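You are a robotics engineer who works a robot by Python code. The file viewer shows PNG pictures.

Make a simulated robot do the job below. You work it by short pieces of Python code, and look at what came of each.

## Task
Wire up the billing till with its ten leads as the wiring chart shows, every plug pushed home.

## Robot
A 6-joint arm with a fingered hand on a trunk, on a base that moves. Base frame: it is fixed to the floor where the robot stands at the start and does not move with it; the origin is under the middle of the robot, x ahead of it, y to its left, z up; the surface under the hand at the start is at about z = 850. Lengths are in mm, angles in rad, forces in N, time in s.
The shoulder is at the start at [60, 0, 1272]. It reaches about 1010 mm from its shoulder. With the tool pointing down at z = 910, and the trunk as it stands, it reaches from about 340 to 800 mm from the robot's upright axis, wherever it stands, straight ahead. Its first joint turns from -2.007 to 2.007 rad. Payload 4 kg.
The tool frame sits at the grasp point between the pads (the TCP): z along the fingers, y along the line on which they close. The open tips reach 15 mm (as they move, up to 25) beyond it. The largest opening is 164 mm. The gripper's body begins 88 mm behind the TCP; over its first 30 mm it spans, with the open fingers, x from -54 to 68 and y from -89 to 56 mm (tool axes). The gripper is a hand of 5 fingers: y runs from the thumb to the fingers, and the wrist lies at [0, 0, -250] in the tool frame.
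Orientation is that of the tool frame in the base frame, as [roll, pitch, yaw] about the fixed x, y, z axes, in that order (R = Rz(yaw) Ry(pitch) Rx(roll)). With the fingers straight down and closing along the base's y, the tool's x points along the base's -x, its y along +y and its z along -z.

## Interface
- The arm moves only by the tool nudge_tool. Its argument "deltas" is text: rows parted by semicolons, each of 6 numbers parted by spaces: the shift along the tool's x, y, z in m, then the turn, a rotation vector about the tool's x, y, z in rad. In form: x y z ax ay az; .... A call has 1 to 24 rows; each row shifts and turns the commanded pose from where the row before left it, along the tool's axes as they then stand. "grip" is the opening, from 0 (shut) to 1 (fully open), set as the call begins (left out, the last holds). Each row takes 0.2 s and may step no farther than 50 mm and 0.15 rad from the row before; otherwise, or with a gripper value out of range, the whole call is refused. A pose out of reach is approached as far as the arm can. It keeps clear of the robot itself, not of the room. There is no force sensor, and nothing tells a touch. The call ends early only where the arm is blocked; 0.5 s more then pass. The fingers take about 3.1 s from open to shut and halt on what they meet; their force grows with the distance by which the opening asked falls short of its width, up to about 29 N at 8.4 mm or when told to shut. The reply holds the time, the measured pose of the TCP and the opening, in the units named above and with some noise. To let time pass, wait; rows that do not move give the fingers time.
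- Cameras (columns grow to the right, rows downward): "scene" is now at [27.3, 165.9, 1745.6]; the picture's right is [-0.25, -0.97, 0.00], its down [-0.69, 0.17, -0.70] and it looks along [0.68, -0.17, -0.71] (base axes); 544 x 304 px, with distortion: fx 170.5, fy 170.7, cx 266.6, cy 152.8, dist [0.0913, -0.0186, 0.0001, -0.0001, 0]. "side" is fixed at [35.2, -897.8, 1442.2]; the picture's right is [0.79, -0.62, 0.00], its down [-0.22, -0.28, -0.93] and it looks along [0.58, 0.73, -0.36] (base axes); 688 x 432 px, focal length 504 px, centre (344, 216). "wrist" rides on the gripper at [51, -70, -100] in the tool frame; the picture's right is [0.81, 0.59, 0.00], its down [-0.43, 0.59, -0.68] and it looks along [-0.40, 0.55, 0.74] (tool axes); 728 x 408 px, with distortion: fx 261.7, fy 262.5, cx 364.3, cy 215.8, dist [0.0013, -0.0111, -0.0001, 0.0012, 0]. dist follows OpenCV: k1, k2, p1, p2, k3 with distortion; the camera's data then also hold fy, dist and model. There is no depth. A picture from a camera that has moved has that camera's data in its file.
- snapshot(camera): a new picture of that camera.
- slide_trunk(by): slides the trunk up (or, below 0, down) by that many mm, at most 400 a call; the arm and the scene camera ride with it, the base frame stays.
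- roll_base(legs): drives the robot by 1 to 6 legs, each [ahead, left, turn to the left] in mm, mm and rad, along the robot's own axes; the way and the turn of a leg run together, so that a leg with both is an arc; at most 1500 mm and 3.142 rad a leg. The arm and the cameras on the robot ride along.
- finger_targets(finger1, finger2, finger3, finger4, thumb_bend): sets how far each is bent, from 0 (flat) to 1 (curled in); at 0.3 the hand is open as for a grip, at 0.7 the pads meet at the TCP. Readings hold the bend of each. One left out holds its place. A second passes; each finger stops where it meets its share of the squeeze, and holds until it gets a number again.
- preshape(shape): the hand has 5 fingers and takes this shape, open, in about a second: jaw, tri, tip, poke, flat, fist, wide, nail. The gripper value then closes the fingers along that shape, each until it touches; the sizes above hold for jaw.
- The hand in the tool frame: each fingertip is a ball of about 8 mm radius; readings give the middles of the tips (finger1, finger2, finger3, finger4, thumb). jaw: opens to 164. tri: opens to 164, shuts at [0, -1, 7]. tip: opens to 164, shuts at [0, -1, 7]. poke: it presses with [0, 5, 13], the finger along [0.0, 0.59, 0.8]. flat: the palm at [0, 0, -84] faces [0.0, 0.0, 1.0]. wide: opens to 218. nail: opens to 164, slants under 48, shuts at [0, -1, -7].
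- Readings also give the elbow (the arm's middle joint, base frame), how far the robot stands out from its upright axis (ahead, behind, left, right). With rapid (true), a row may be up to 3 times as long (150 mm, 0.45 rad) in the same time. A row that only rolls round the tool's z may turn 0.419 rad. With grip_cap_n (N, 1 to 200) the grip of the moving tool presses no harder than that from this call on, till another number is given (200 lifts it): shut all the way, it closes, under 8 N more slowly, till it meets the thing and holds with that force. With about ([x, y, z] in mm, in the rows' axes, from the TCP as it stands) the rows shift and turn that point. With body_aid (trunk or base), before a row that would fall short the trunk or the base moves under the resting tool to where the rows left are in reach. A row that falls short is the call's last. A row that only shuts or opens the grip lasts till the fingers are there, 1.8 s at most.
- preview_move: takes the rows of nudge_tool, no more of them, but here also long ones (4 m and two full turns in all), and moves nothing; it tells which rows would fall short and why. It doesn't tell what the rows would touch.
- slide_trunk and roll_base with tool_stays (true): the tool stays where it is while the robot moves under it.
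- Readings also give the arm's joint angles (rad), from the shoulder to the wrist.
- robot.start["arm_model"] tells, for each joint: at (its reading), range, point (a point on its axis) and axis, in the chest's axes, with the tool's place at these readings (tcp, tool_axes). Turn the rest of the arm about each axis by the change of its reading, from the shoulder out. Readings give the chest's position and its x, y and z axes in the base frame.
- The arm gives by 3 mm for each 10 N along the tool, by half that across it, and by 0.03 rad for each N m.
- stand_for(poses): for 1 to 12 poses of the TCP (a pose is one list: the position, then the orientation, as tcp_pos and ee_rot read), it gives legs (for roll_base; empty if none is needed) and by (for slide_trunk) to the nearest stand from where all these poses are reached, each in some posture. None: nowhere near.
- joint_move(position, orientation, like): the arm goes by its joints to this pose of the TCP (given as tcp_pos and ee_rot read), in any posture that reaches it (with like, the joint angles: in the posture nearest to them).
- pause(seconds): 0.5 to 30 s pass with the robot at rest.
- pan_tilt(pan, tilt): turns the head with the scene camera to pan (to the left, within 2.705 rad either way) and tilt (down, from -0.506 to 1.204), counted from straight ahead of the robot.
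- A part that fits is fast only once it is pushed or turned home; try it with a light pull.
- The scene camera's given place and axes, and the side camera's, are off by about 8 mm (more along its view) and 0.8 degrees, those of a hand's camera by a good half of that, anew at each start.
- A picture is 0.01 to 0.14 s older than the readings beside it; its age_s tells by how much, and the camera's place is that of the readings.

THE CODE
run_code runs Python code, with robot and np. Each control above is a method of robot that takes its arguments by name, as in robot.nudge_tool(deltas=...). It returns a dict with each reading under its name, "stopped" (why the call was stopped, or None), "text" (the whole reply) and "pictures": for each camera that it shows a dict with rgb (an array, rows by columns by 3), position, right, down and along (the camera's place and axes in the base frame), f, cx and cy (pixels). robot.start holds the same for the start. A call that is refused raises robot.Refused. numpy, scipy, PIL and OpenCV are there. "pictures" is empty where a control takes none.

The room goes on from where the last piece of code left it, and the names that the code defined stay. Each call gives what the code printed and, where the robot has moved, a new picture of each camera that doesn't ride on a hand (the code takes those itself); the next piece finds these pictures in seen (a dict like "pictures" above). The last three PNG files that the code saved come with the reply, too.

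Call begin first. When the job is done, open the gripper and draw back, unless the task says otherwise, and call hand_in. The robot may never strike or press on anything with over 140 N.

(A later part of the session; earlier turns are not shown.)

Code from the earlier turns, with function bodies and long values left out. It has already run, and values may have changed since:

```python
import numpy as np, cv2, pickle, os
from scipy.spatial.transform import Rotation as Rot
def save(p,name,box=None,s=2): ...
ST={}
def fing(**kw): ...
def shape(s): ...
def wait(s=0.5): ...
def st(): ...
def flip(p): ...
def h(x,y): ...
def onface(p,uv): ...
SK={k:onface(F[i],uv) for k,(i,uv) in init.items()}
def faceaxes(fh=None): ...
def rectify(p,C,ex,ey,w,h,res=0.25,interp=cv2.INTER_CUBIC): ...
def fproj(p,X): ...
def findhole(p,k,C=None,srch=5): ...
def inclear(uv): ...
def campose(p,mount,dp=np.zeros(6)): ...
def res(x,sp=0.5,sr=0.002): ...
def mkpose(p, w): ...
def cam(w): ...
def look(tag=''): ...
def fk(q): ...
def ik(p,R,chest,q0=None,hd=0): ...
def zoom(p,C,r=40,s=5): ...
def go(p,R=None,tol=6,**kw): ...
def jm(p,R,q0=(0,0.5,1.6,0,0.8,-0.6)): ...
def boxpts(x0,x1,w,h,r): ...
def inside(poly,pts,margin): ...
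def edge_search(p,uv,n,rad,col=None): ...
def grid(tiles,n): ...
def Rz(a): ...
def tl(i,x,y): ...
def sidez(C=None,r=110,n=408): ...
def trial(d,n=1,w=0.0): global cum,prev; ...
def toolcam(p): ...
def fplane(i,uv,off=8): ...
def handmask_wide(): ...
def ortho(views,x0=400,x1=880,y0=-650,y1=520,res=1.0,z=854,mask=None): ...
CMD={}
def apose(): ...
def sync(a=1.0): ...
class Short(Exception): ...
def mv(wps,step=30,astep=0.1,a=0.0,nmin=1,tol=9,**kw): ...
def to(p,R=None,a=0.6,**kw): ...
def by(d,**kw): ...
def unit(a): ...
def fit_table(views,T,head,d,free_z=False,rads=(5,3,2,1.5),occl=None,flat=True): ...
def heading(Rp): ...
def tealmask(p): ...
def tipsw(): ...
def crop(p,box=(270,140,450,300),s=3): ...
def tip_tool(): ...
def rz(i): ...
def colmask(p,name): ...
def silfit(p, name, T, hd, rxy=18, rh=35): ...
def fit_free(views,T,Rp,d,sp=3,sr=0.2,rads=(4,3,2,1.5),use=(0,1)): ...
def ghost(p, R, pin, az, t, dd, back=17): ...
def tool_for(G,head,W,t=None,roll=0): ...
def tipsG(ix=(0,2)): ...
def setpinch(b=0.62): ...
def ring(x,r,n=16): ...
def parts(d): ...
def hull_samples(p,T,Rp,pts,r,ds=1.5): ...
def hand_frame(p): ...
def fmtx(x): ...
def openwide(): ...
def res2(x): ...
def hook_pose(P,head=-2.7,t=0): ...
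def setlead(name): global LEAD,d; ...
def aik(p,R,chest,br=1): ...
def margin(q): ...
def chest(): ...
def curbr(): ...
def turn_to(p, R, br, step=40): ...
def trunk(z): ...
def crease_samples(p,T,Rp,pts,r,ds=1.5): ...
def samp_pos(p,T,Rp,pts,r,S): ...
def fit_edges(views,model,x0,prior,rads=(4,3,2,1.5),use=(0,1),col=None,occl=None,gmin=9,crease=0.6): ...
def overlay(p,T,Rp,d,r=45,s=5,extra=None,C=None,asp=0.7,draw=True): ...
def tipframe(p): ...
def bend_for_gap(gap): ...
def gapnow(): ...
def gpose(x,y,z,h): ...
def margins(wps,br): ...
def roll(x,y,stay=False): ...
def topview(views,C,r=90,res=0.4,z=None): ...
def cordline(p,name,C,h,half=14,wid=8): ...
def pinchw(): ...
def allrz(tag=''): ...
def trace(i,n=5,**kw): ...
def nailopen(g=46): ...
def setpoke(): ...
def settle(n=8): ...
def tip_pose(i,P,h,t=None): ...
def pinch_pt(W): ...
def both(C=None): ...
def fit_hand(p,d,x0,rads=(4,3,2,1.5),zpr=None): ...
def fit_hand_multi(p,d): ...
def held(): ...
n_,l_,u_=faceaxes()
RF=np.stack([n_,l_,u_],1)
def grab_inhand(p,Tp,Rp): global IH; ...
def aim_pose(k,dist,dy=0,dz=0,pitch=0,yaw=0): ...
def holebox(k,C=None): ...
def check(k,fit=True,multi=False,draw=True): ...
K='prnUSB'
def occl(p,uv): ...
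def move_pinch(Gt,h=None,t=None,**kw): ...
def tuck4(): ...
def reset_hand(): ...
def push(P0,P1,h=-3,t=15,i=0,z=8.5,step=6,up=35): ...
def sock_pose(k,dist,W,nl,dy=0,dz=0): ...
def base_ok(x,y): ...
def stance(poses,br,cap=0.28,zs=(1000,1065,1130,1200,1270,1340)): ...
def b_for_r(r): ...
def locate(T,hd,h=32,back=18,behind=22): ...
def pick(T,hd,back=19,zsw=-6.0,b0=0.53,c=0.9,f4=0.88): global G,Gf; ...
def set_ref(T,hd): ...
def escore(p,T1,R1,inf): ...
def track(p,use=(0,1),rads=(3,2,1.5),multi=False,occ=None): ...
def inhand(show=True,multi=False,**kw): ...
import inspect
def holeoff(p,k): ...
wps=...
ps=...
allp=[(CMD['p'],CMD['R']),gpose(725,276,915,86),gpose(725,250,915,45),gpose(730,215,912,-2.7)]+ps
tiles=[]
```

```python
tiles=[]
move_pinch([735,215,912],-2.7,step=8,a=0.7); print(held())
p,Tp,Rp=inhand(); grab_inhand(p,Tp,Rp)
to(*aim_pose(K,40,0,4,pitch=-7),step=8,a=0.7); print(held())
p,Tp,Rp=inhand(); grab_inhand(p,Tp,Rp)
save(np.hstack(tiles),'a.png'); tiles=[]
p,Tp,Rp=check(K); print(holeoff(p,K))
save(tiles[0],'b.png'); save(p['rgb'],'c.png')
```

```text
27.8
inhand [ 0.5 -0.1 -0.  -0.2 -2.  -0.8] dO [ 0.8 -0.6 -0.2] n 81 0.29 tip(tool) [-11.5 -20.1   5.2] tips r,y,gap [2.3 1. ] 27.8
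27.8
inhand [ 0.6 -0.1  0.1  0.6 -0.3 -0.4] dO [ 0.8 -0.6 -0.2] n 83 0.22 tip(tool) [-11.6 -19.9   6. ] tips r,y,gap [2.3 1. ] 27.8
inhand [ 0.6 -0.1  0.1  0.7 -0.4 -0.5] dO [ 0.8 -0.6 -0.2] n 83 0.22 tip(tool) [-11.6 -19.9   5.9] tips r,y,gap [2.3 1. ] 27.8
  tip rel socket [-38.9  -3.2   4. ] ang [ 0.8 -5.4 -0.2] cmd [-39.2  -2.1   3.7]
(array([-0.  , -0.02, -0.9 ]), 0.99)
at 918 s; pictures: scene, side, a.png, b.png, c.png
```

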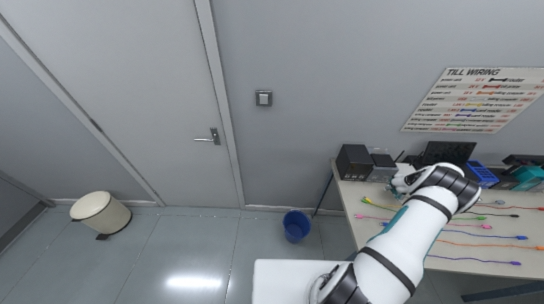

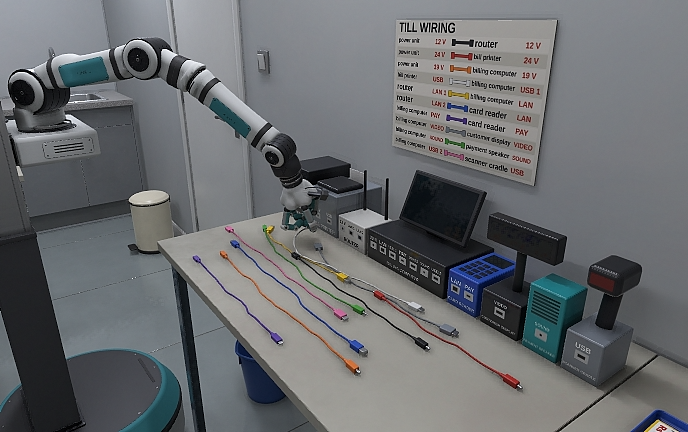

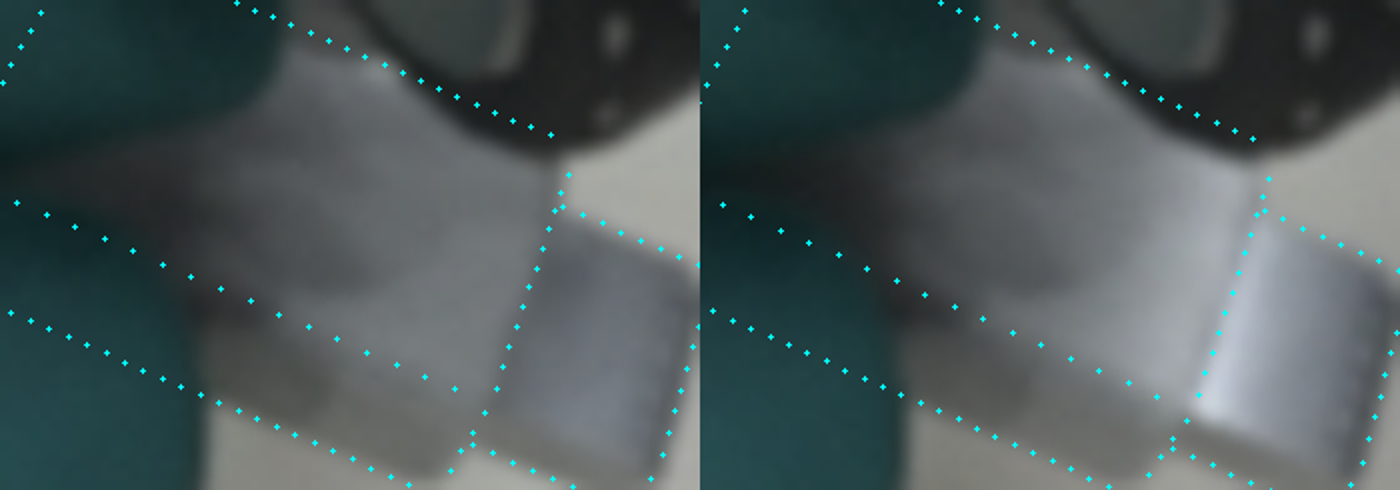

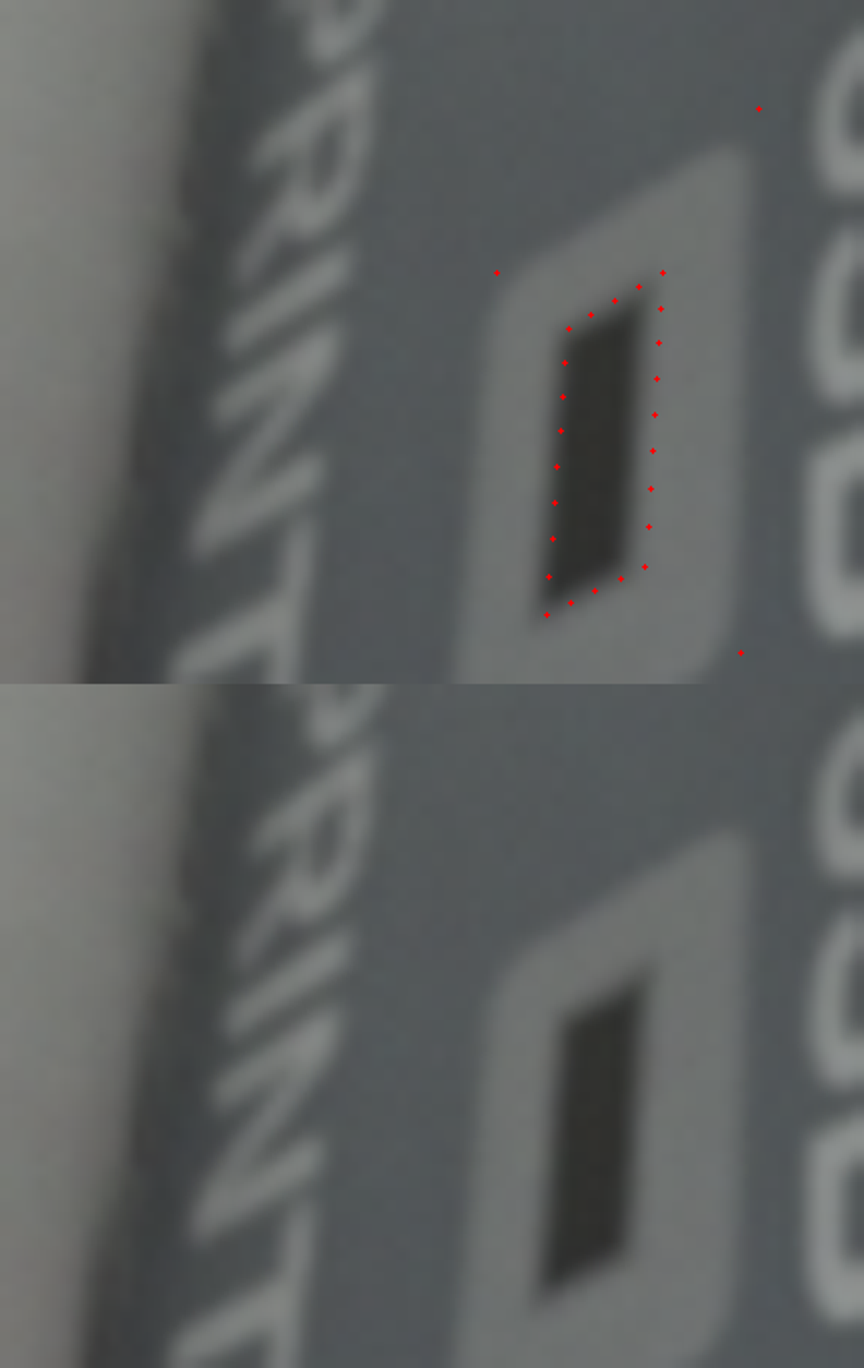

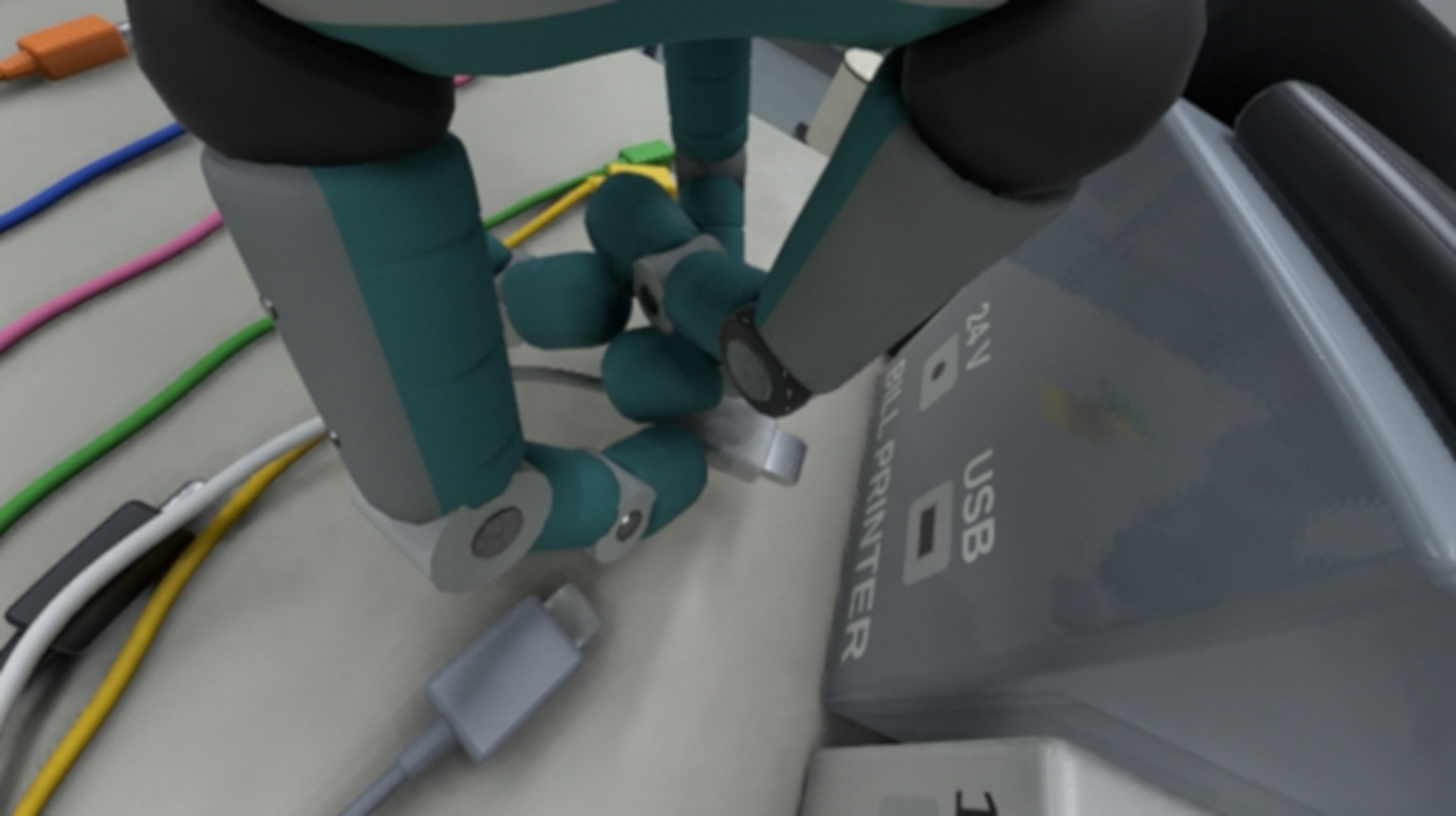

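```python
import dis
a=aim_pose(K,40,0,4,pitch=-7); print(a[0].round(1),CMD['p'].round(1),apose()[0].round(1),np.degrees(Rot.from_matrix(CMD['R'].T@apose()[1]).as_rotvec()).round(2),np.degrees(Rot.from_matrix(CMD['R'].T@a[1]).as_rotvec()).round(2))
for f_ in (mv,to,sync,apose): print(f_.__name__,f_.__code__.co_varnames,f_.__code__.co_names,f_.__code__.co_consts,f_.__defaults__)
print(ST['joint angles'])
```

```text
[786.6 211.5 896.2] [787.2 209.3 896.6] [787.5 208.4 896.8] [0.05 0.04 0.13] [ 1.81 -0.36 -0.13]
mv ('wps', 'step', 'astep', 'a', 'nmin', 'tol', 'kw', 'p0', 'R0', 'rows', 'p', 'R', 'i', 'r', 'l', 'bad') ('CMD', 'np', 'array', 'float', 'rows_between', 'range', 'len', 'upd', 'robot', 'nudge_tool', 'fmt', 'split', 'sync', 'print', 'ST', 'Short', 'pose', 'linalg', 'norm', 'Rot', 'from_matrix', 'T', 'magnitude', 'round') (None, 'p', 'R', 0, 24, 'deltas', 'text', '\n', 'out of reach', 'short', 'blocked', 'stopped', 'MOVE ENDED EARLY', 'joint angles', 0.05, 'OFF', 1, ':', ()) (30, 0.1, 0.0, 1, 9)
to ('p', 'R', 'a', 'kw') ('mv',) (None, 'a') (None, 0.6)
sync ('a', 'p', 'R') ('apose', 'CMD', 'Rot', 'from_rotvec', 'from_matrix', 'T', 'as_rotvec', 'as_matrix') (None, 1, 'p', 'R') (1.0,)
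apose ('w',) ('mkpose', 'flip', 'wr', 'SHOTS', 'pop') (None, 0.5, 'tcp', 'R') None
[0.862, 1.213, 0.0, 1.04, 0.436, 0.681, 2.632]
at 918 s; pictures: none, as the robot has not moved
```

```python
tiles=[]
to(*aim_pose(K,25,0,-0.5,pitch=-7),step=6,a=0.7); to(*aim_pose(K,15,0,-0.5,pitch=-7),step=4,a=0.5)
p,Tp,Rp=check(K); print(holeoff(p,K),held()); grab_inhand(p,Tp,Rp)
to(*aim_pose(K,6,0,-0.7,pitch=-7),step=3,a=0.4)
p,Tp,Rp=check(K); print(holeoff(p,K),held()); grab_inhand(p,Tp,Rp)
save(np.hstack(tiles),'b.png'); save(p['rgb'],'c.png')
```

```text
inhand [ 0.7 -0.8 -0.3 -1.1 -2.7 -0.4] dO [ 0.8 -0.6 -0.2] n 74 0.19 tip(tool) [-11.2 -20.6   5.2] tips r,y,gap [2.3 1. ] 27.8
  tip rel socket [-13.   -0.4  -0.1] ang [-1.7 -9.6  0. ] cmd [-14.    0.2  -0.7]
(array([-0.  ,  0.6 , -0.57]), 0.97) 27.8
inhand [ 0.5 -1.2  0.  -1.5 -2.6  0.5] dO [ 0.3 -1.5 -0. ] n 76 0.21 tip(tool) [-11.2 -20.5   4.9] tips r,y,gap [ 1.4 -0.7] 29.7
  tip rel socket [-5.3  0.6 -0.9] ang [-0.5 -7.2  0.8] cmd [-5.6  0.2 -0.9]
(array([0.  , 1.98, 0.37]), 0.84) 29.7
at 921 s; pictures: scene, side, b.png, c.png
```

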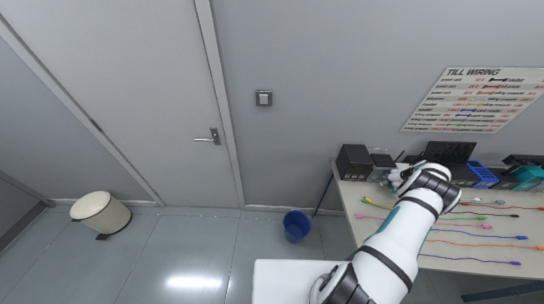

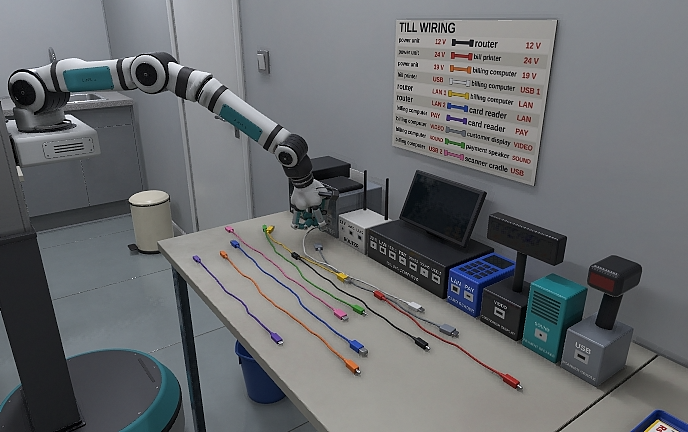

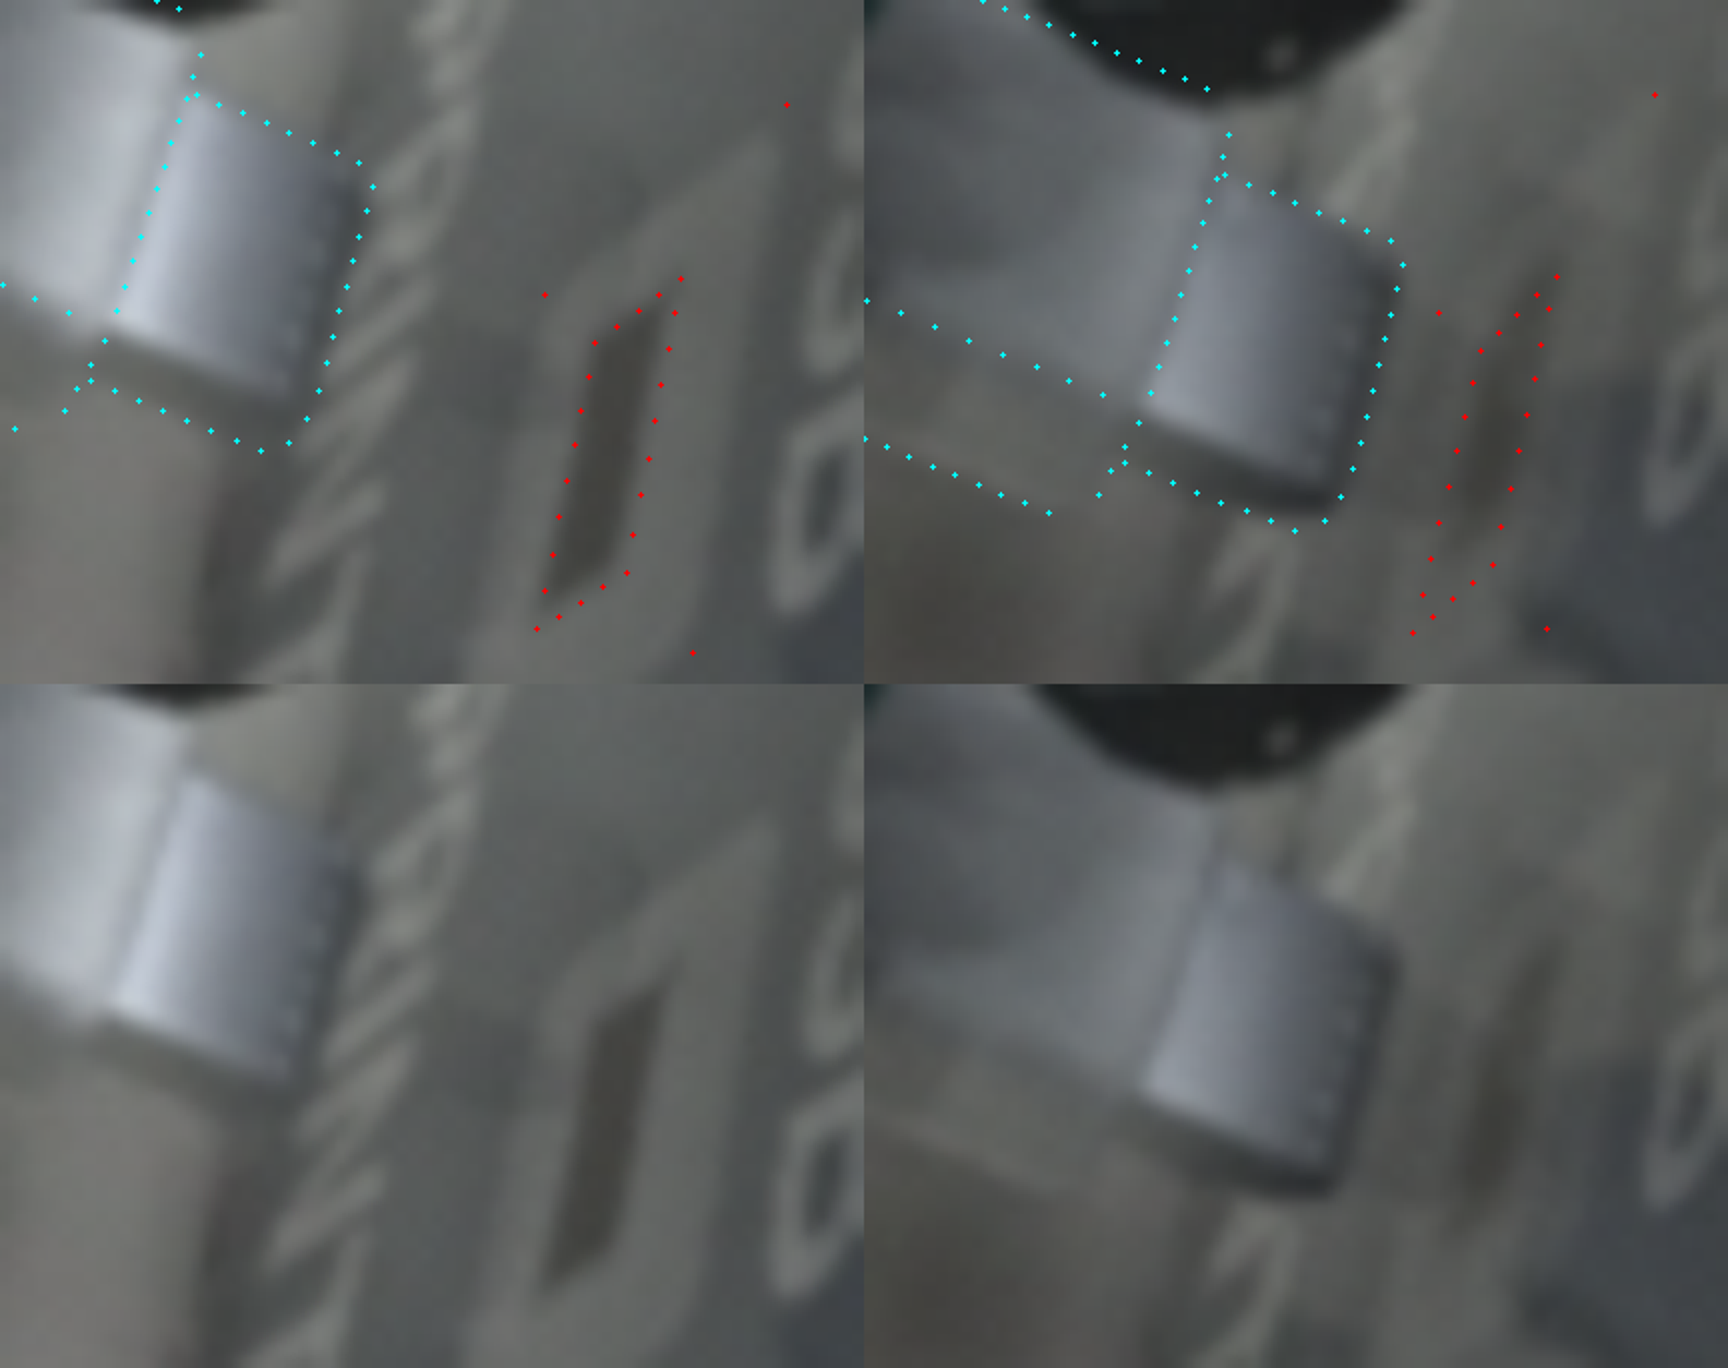

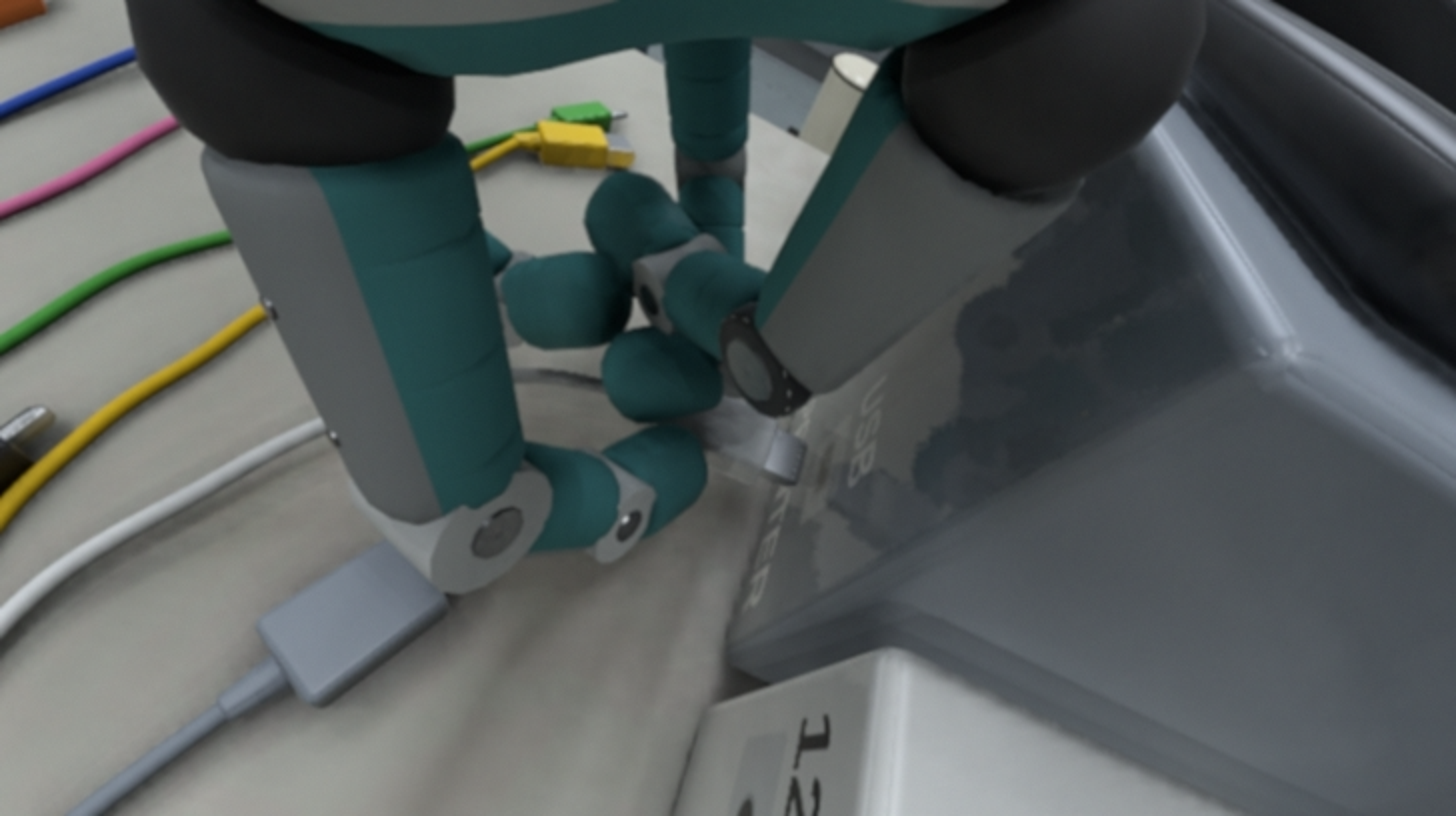

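```python
tiles=[]
for dist in (1.5,-1.0,-3.0):
    to(*aim_pose(K,dist,0.6,-0.5,pitch=-7),step=1.5,a=0)
    p,Tp,Rp=check(K); print(gapnow(), ((apose()[0]-CMD['p'])@RF).round(1))
save(np.hstack(tiles),'b.png'); save(p['rgb'],'c.png')
```

```text
inhand [-0.2 -1.3  0.   0.   0.3  2.9] dO [ 0.3 -1.5 -0. ] n 74 0.22 tip(tool) [-11.5 -19.    6.1] tips r,y,gap [ 1.4 -0.7] 29.7
  tip rel socket [-3.   0.1 -1.6] ang [ 1.6 -4.1  2.6] cmd [-1.5  0.6 -0.5]
29.66226559115133 [-0.9 -1.7  0.4]
inhand [-1.2 -1.1 -0.4  4.3 -0.3  1. ] dO [-0.2 -1.3 -0.4] n 70 0.23 tip(tool) [-10.3 -18.5   6. ] tips r,y,gap [ 5.2 -1.2] 28.4
  tip rel socket [-1.8  0.5 -2.3] ang [ 6.  -4.6  0.7] cmd [ 1.   0.6 -0.5]
28.383269720030494 [-1.1 -0.7  0.1]
inhand [-2.2 -0.9 -0.7  3.   1.9  1.8] dO [-1.2 -1.2 -0.9] n 75 0.27 tip(tool) [-10.  -17.1   7. ] tips r,y,gap [ 3.9 -1.4] 28.8
  tip rel socket [-1.7  0.8 -2.9] ang [ 4.6 -2.4  1.6] cmd [ 3.   0.6 -0.5]
28.83920942050943 [-2.2 -1.   0.8]
at 924 s; pictures: scene, side, c.png
```

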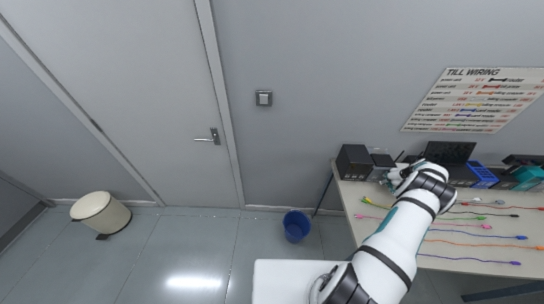

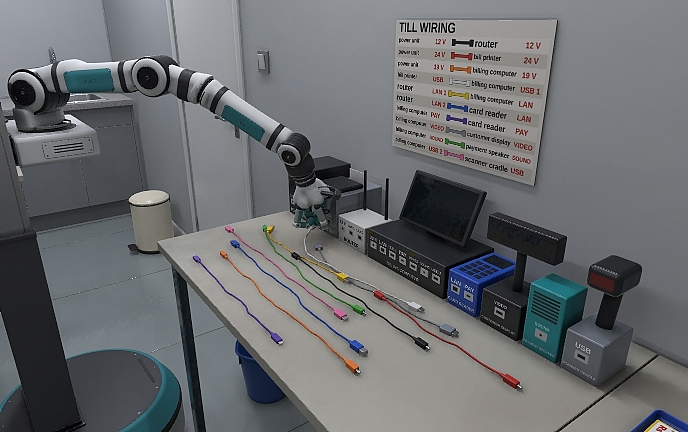

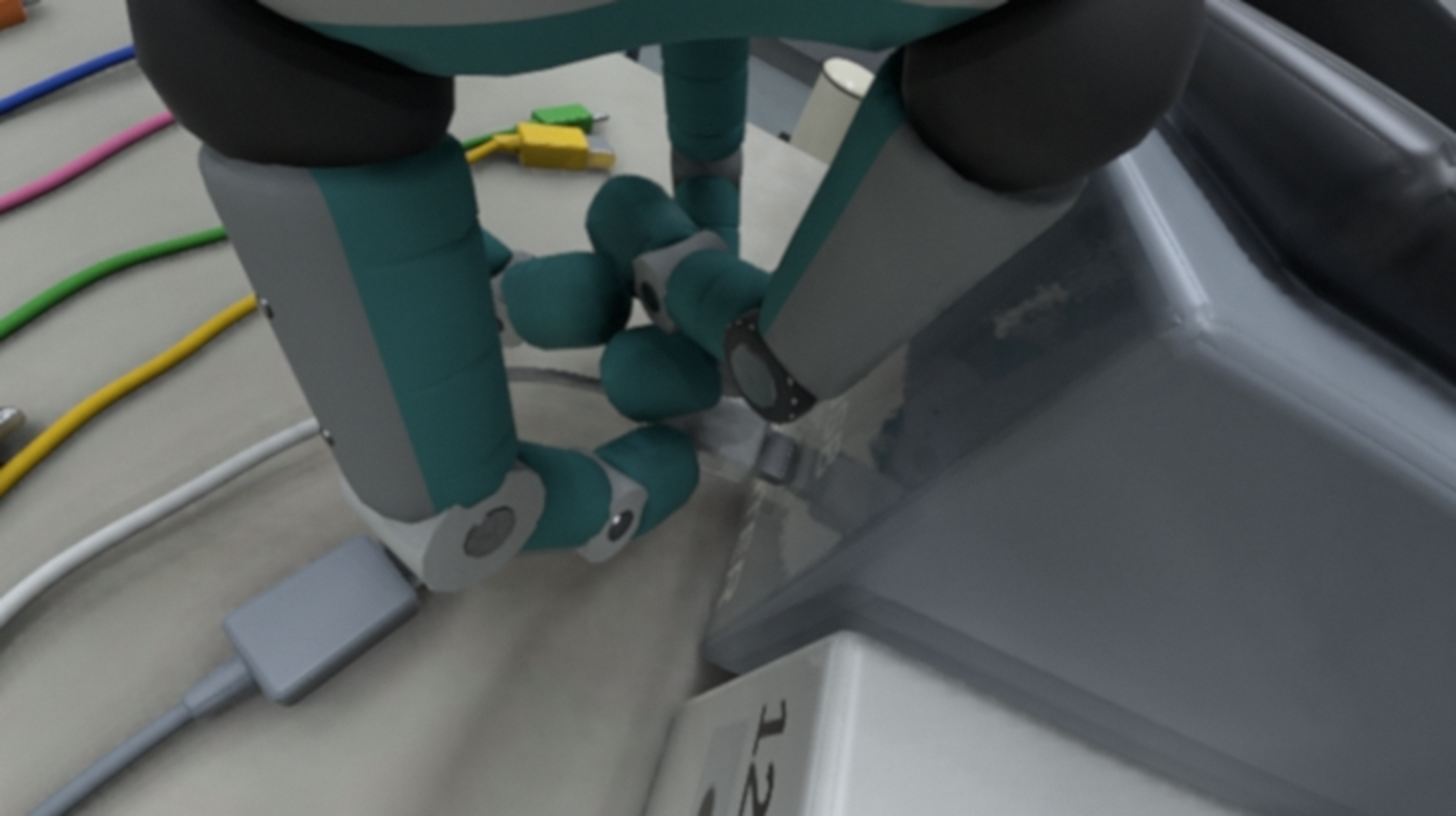

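```python
im=np.hstack(tiles); save(cv2.resize(im,None,fx=0.65,fy=0.65,interpolation=cv2.INTER_AREA),'b.png')
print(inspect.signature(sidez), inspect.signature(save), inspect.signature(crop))
z=sidez(SK[K]+[-20,0,40],45,4); print(None if z is None else np.shape(z))
if z is not None: save(z,'s.png')
print(ST['bend'],ST['fingertips'])
```

```text
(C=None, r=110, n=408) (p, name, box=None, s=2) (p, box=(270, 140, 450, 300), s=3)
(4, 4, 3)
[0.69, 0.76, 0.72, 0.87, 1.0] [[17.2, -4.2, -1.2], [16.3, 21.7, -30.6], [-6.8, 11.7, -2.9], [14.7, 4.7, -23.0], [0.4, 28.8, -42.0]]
at 924 s; pictures: b.png, s.png
```

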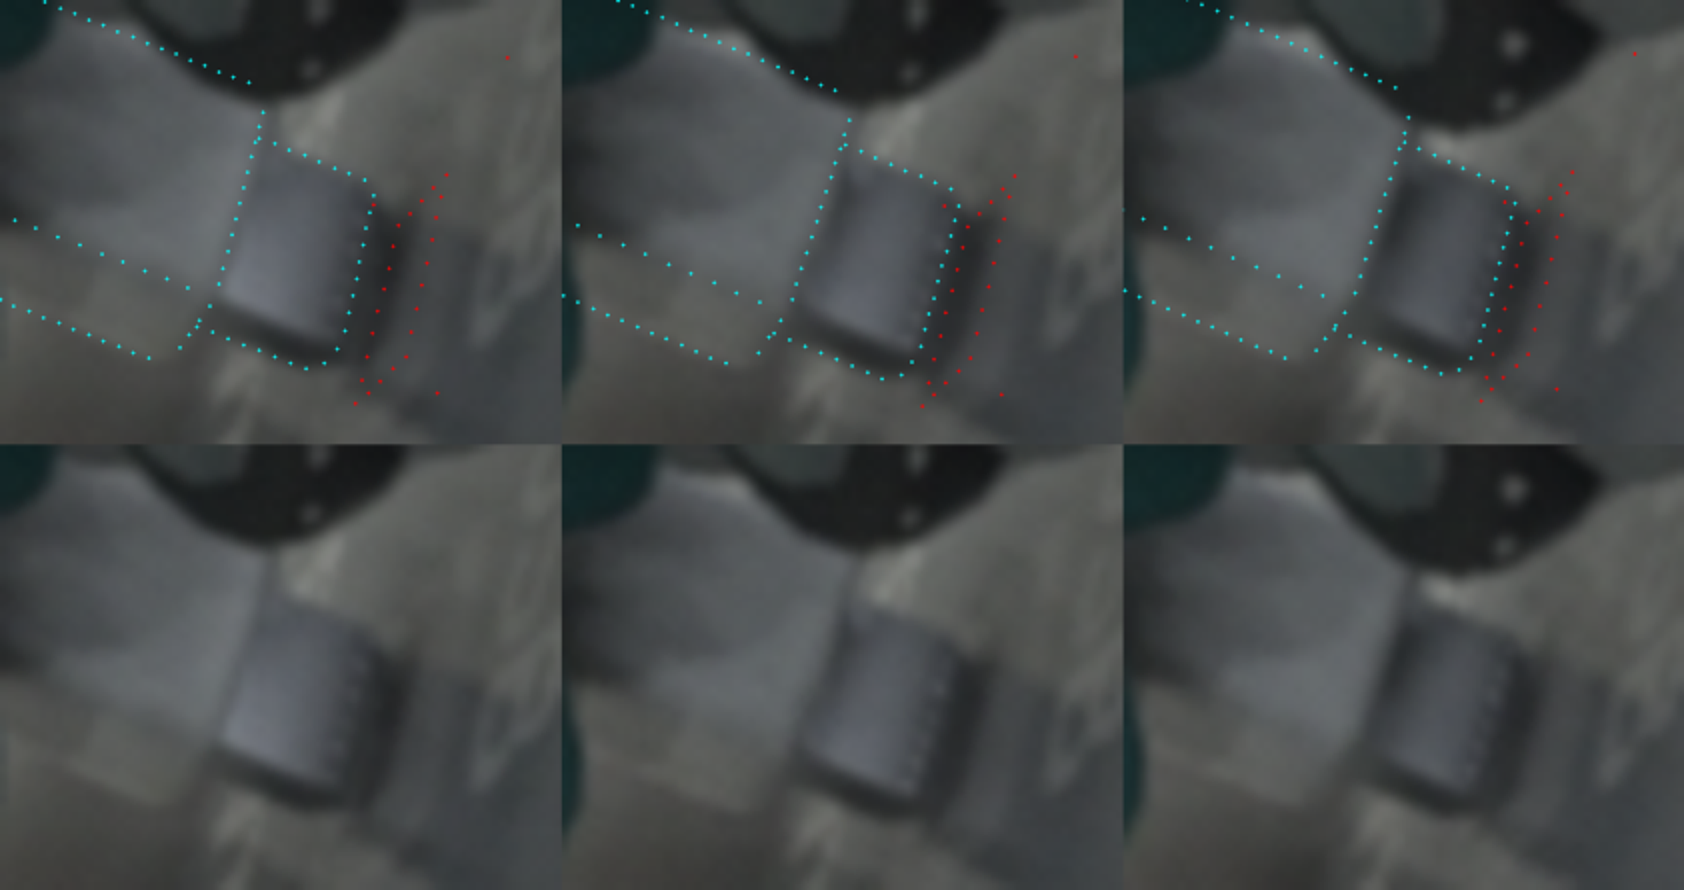

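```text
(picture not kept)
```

```python
def sv(ims,name,k=0.65):
    im=np.hstack(ims) if isinstance(ims,list) else ims
    save(cv2.resize(im,None,fx=k,fy=k,interpolation=cv2.INTER_AREA),name)
tiles=[]
by(-7*n_,step=2,a=0.3)
p,Tp,Rp=check(K); print(gapnow(), ((apose()[0]-CMD['p'])@RF).round(1))
by(2*u_,step=2,a=0.0)
p,Tp,Rp=check(K); print(gapnow(), ((apose()[0]-CMD['p'])@RF).round(1))
sv(tiles,'b.png',0.8); save(p['rgb'],'c.png')
```

```text
inhand [ 0.  -1.9  0.3  2.1 -0.2  1.8] dO [-0.2 -2.   0.3] n 69 0.25 tip(tool) [-10.8 -19.9   5.7] tips r,y,gap [7.3 1.5] 28.0
  tip rel socket [-6.1  0.8 -2.3] ang [ 3.8 -4.6  1.6] cmd [-4.5  0.6 -0.7]
27.98088633335263 [-1.2  0.1 -0.5]
inhand [ 0.  -1.9  0.4  1.5 -0.4  1.4] dO [-0.2 -2.   0.3] n 75 0.27 tip(tool) [-10.7 -20.    5.5] tips r,y,gap [7.3 1.5] 28.0
  tip rel socket [-5.  -0.7  0.6] ang [ 3.1 -4.8  1.2] cmd [-4.5  0.6  1.3]
27.98088633335263 [-0.1 -1.3  0.2]
at 925 s; pictures: scene, side, b.png, c.png
```

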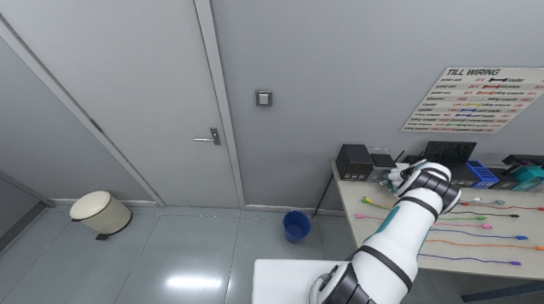

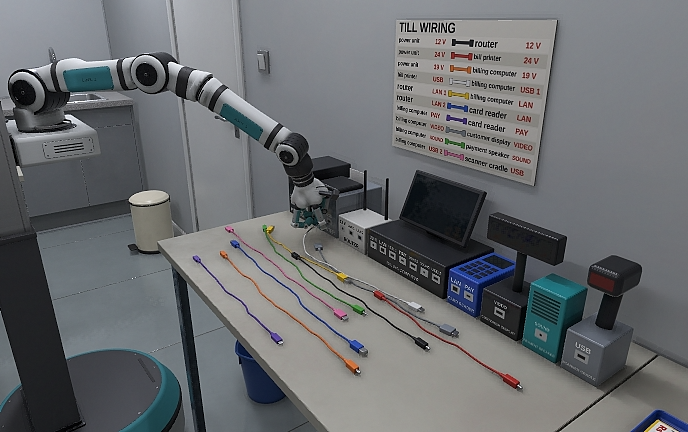

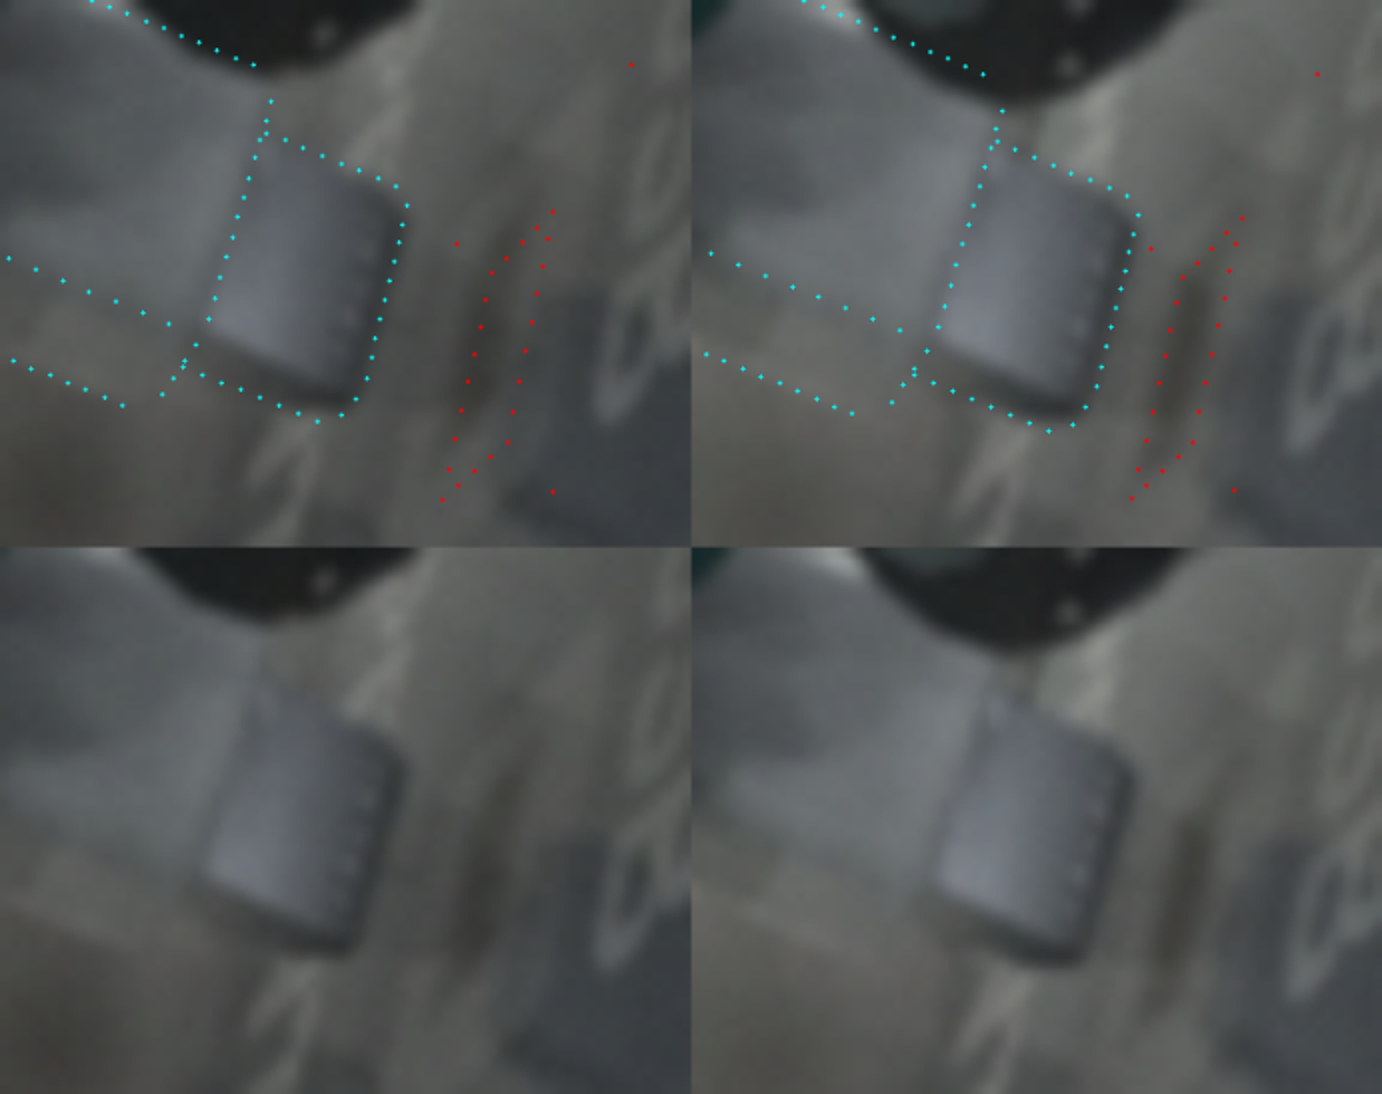

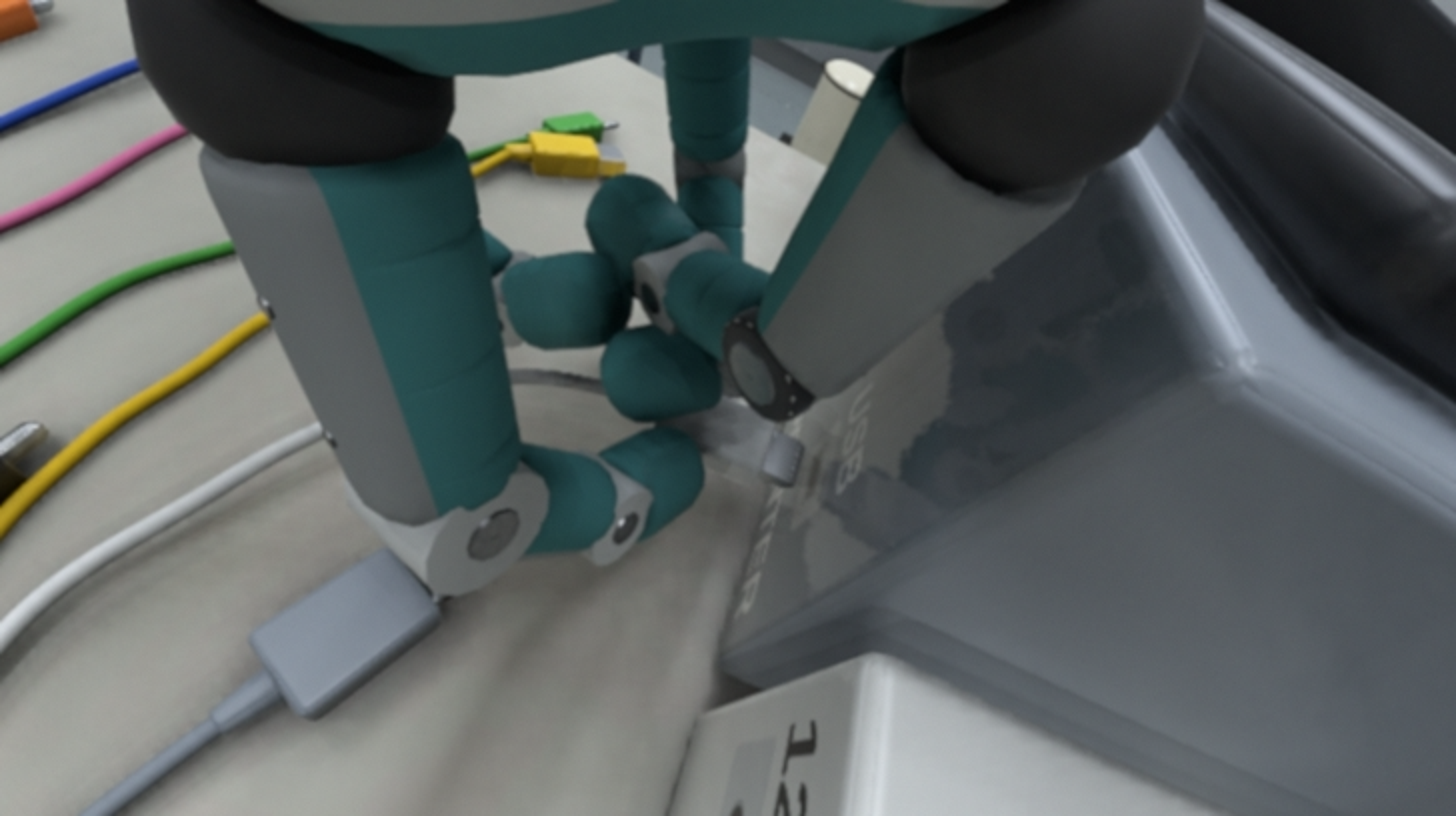

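```python
tiles=[]
by(3*n_+0.5*l_,step=1.5,a=0.0)
p,Tp,Rp=check(K); print(gapnow(), ((apose()[0]-CMD['p'])@RF).round(1))
by(3*n_,step=1.5,a=0.0)
p,Tp,Rp=check(K); print(gapnow(), ((apose()[0]-CMD['p'])@RF).round(1))
sv(tiles,'b.png',0.8); save(p['rgb'],'c.png')
```

```text
inhand [-0.8 -1.1 -0.1  3.1  1.4  1.1] dO [-0.6 -1.4 -0.3] n 74 0.21 tip(tool) [-10.5 -18.7   6.6] tips r,y,gap [5.8 0.1] 28.5
  tip rel socket [-1.9  0.8 -0.6] ang [ 4.8 -3.   0.9] cmd [-1.5  1.1  1.3]
28.541373477812872 [ 0.8 -0.9  0.4]
inhand [-1.3 -1.  -0.3  3.4  1.5  1.4] dO [-1.2 -1.6 -0.7] n 75 0.23 tip(tool) [-10.4 -18.1   6.8] tips r,y,gap [5.7 0.1] 30.1
  tip rel socket [-2.2  1.  -0.6] ang [ 5.2 -2.8  1.2] cmd [1.5 1.1 1.3]
30.124740662784138 [-2.1 -1.   0.7]
at 927 s; pictures: scene, side, b.png, c.png
```

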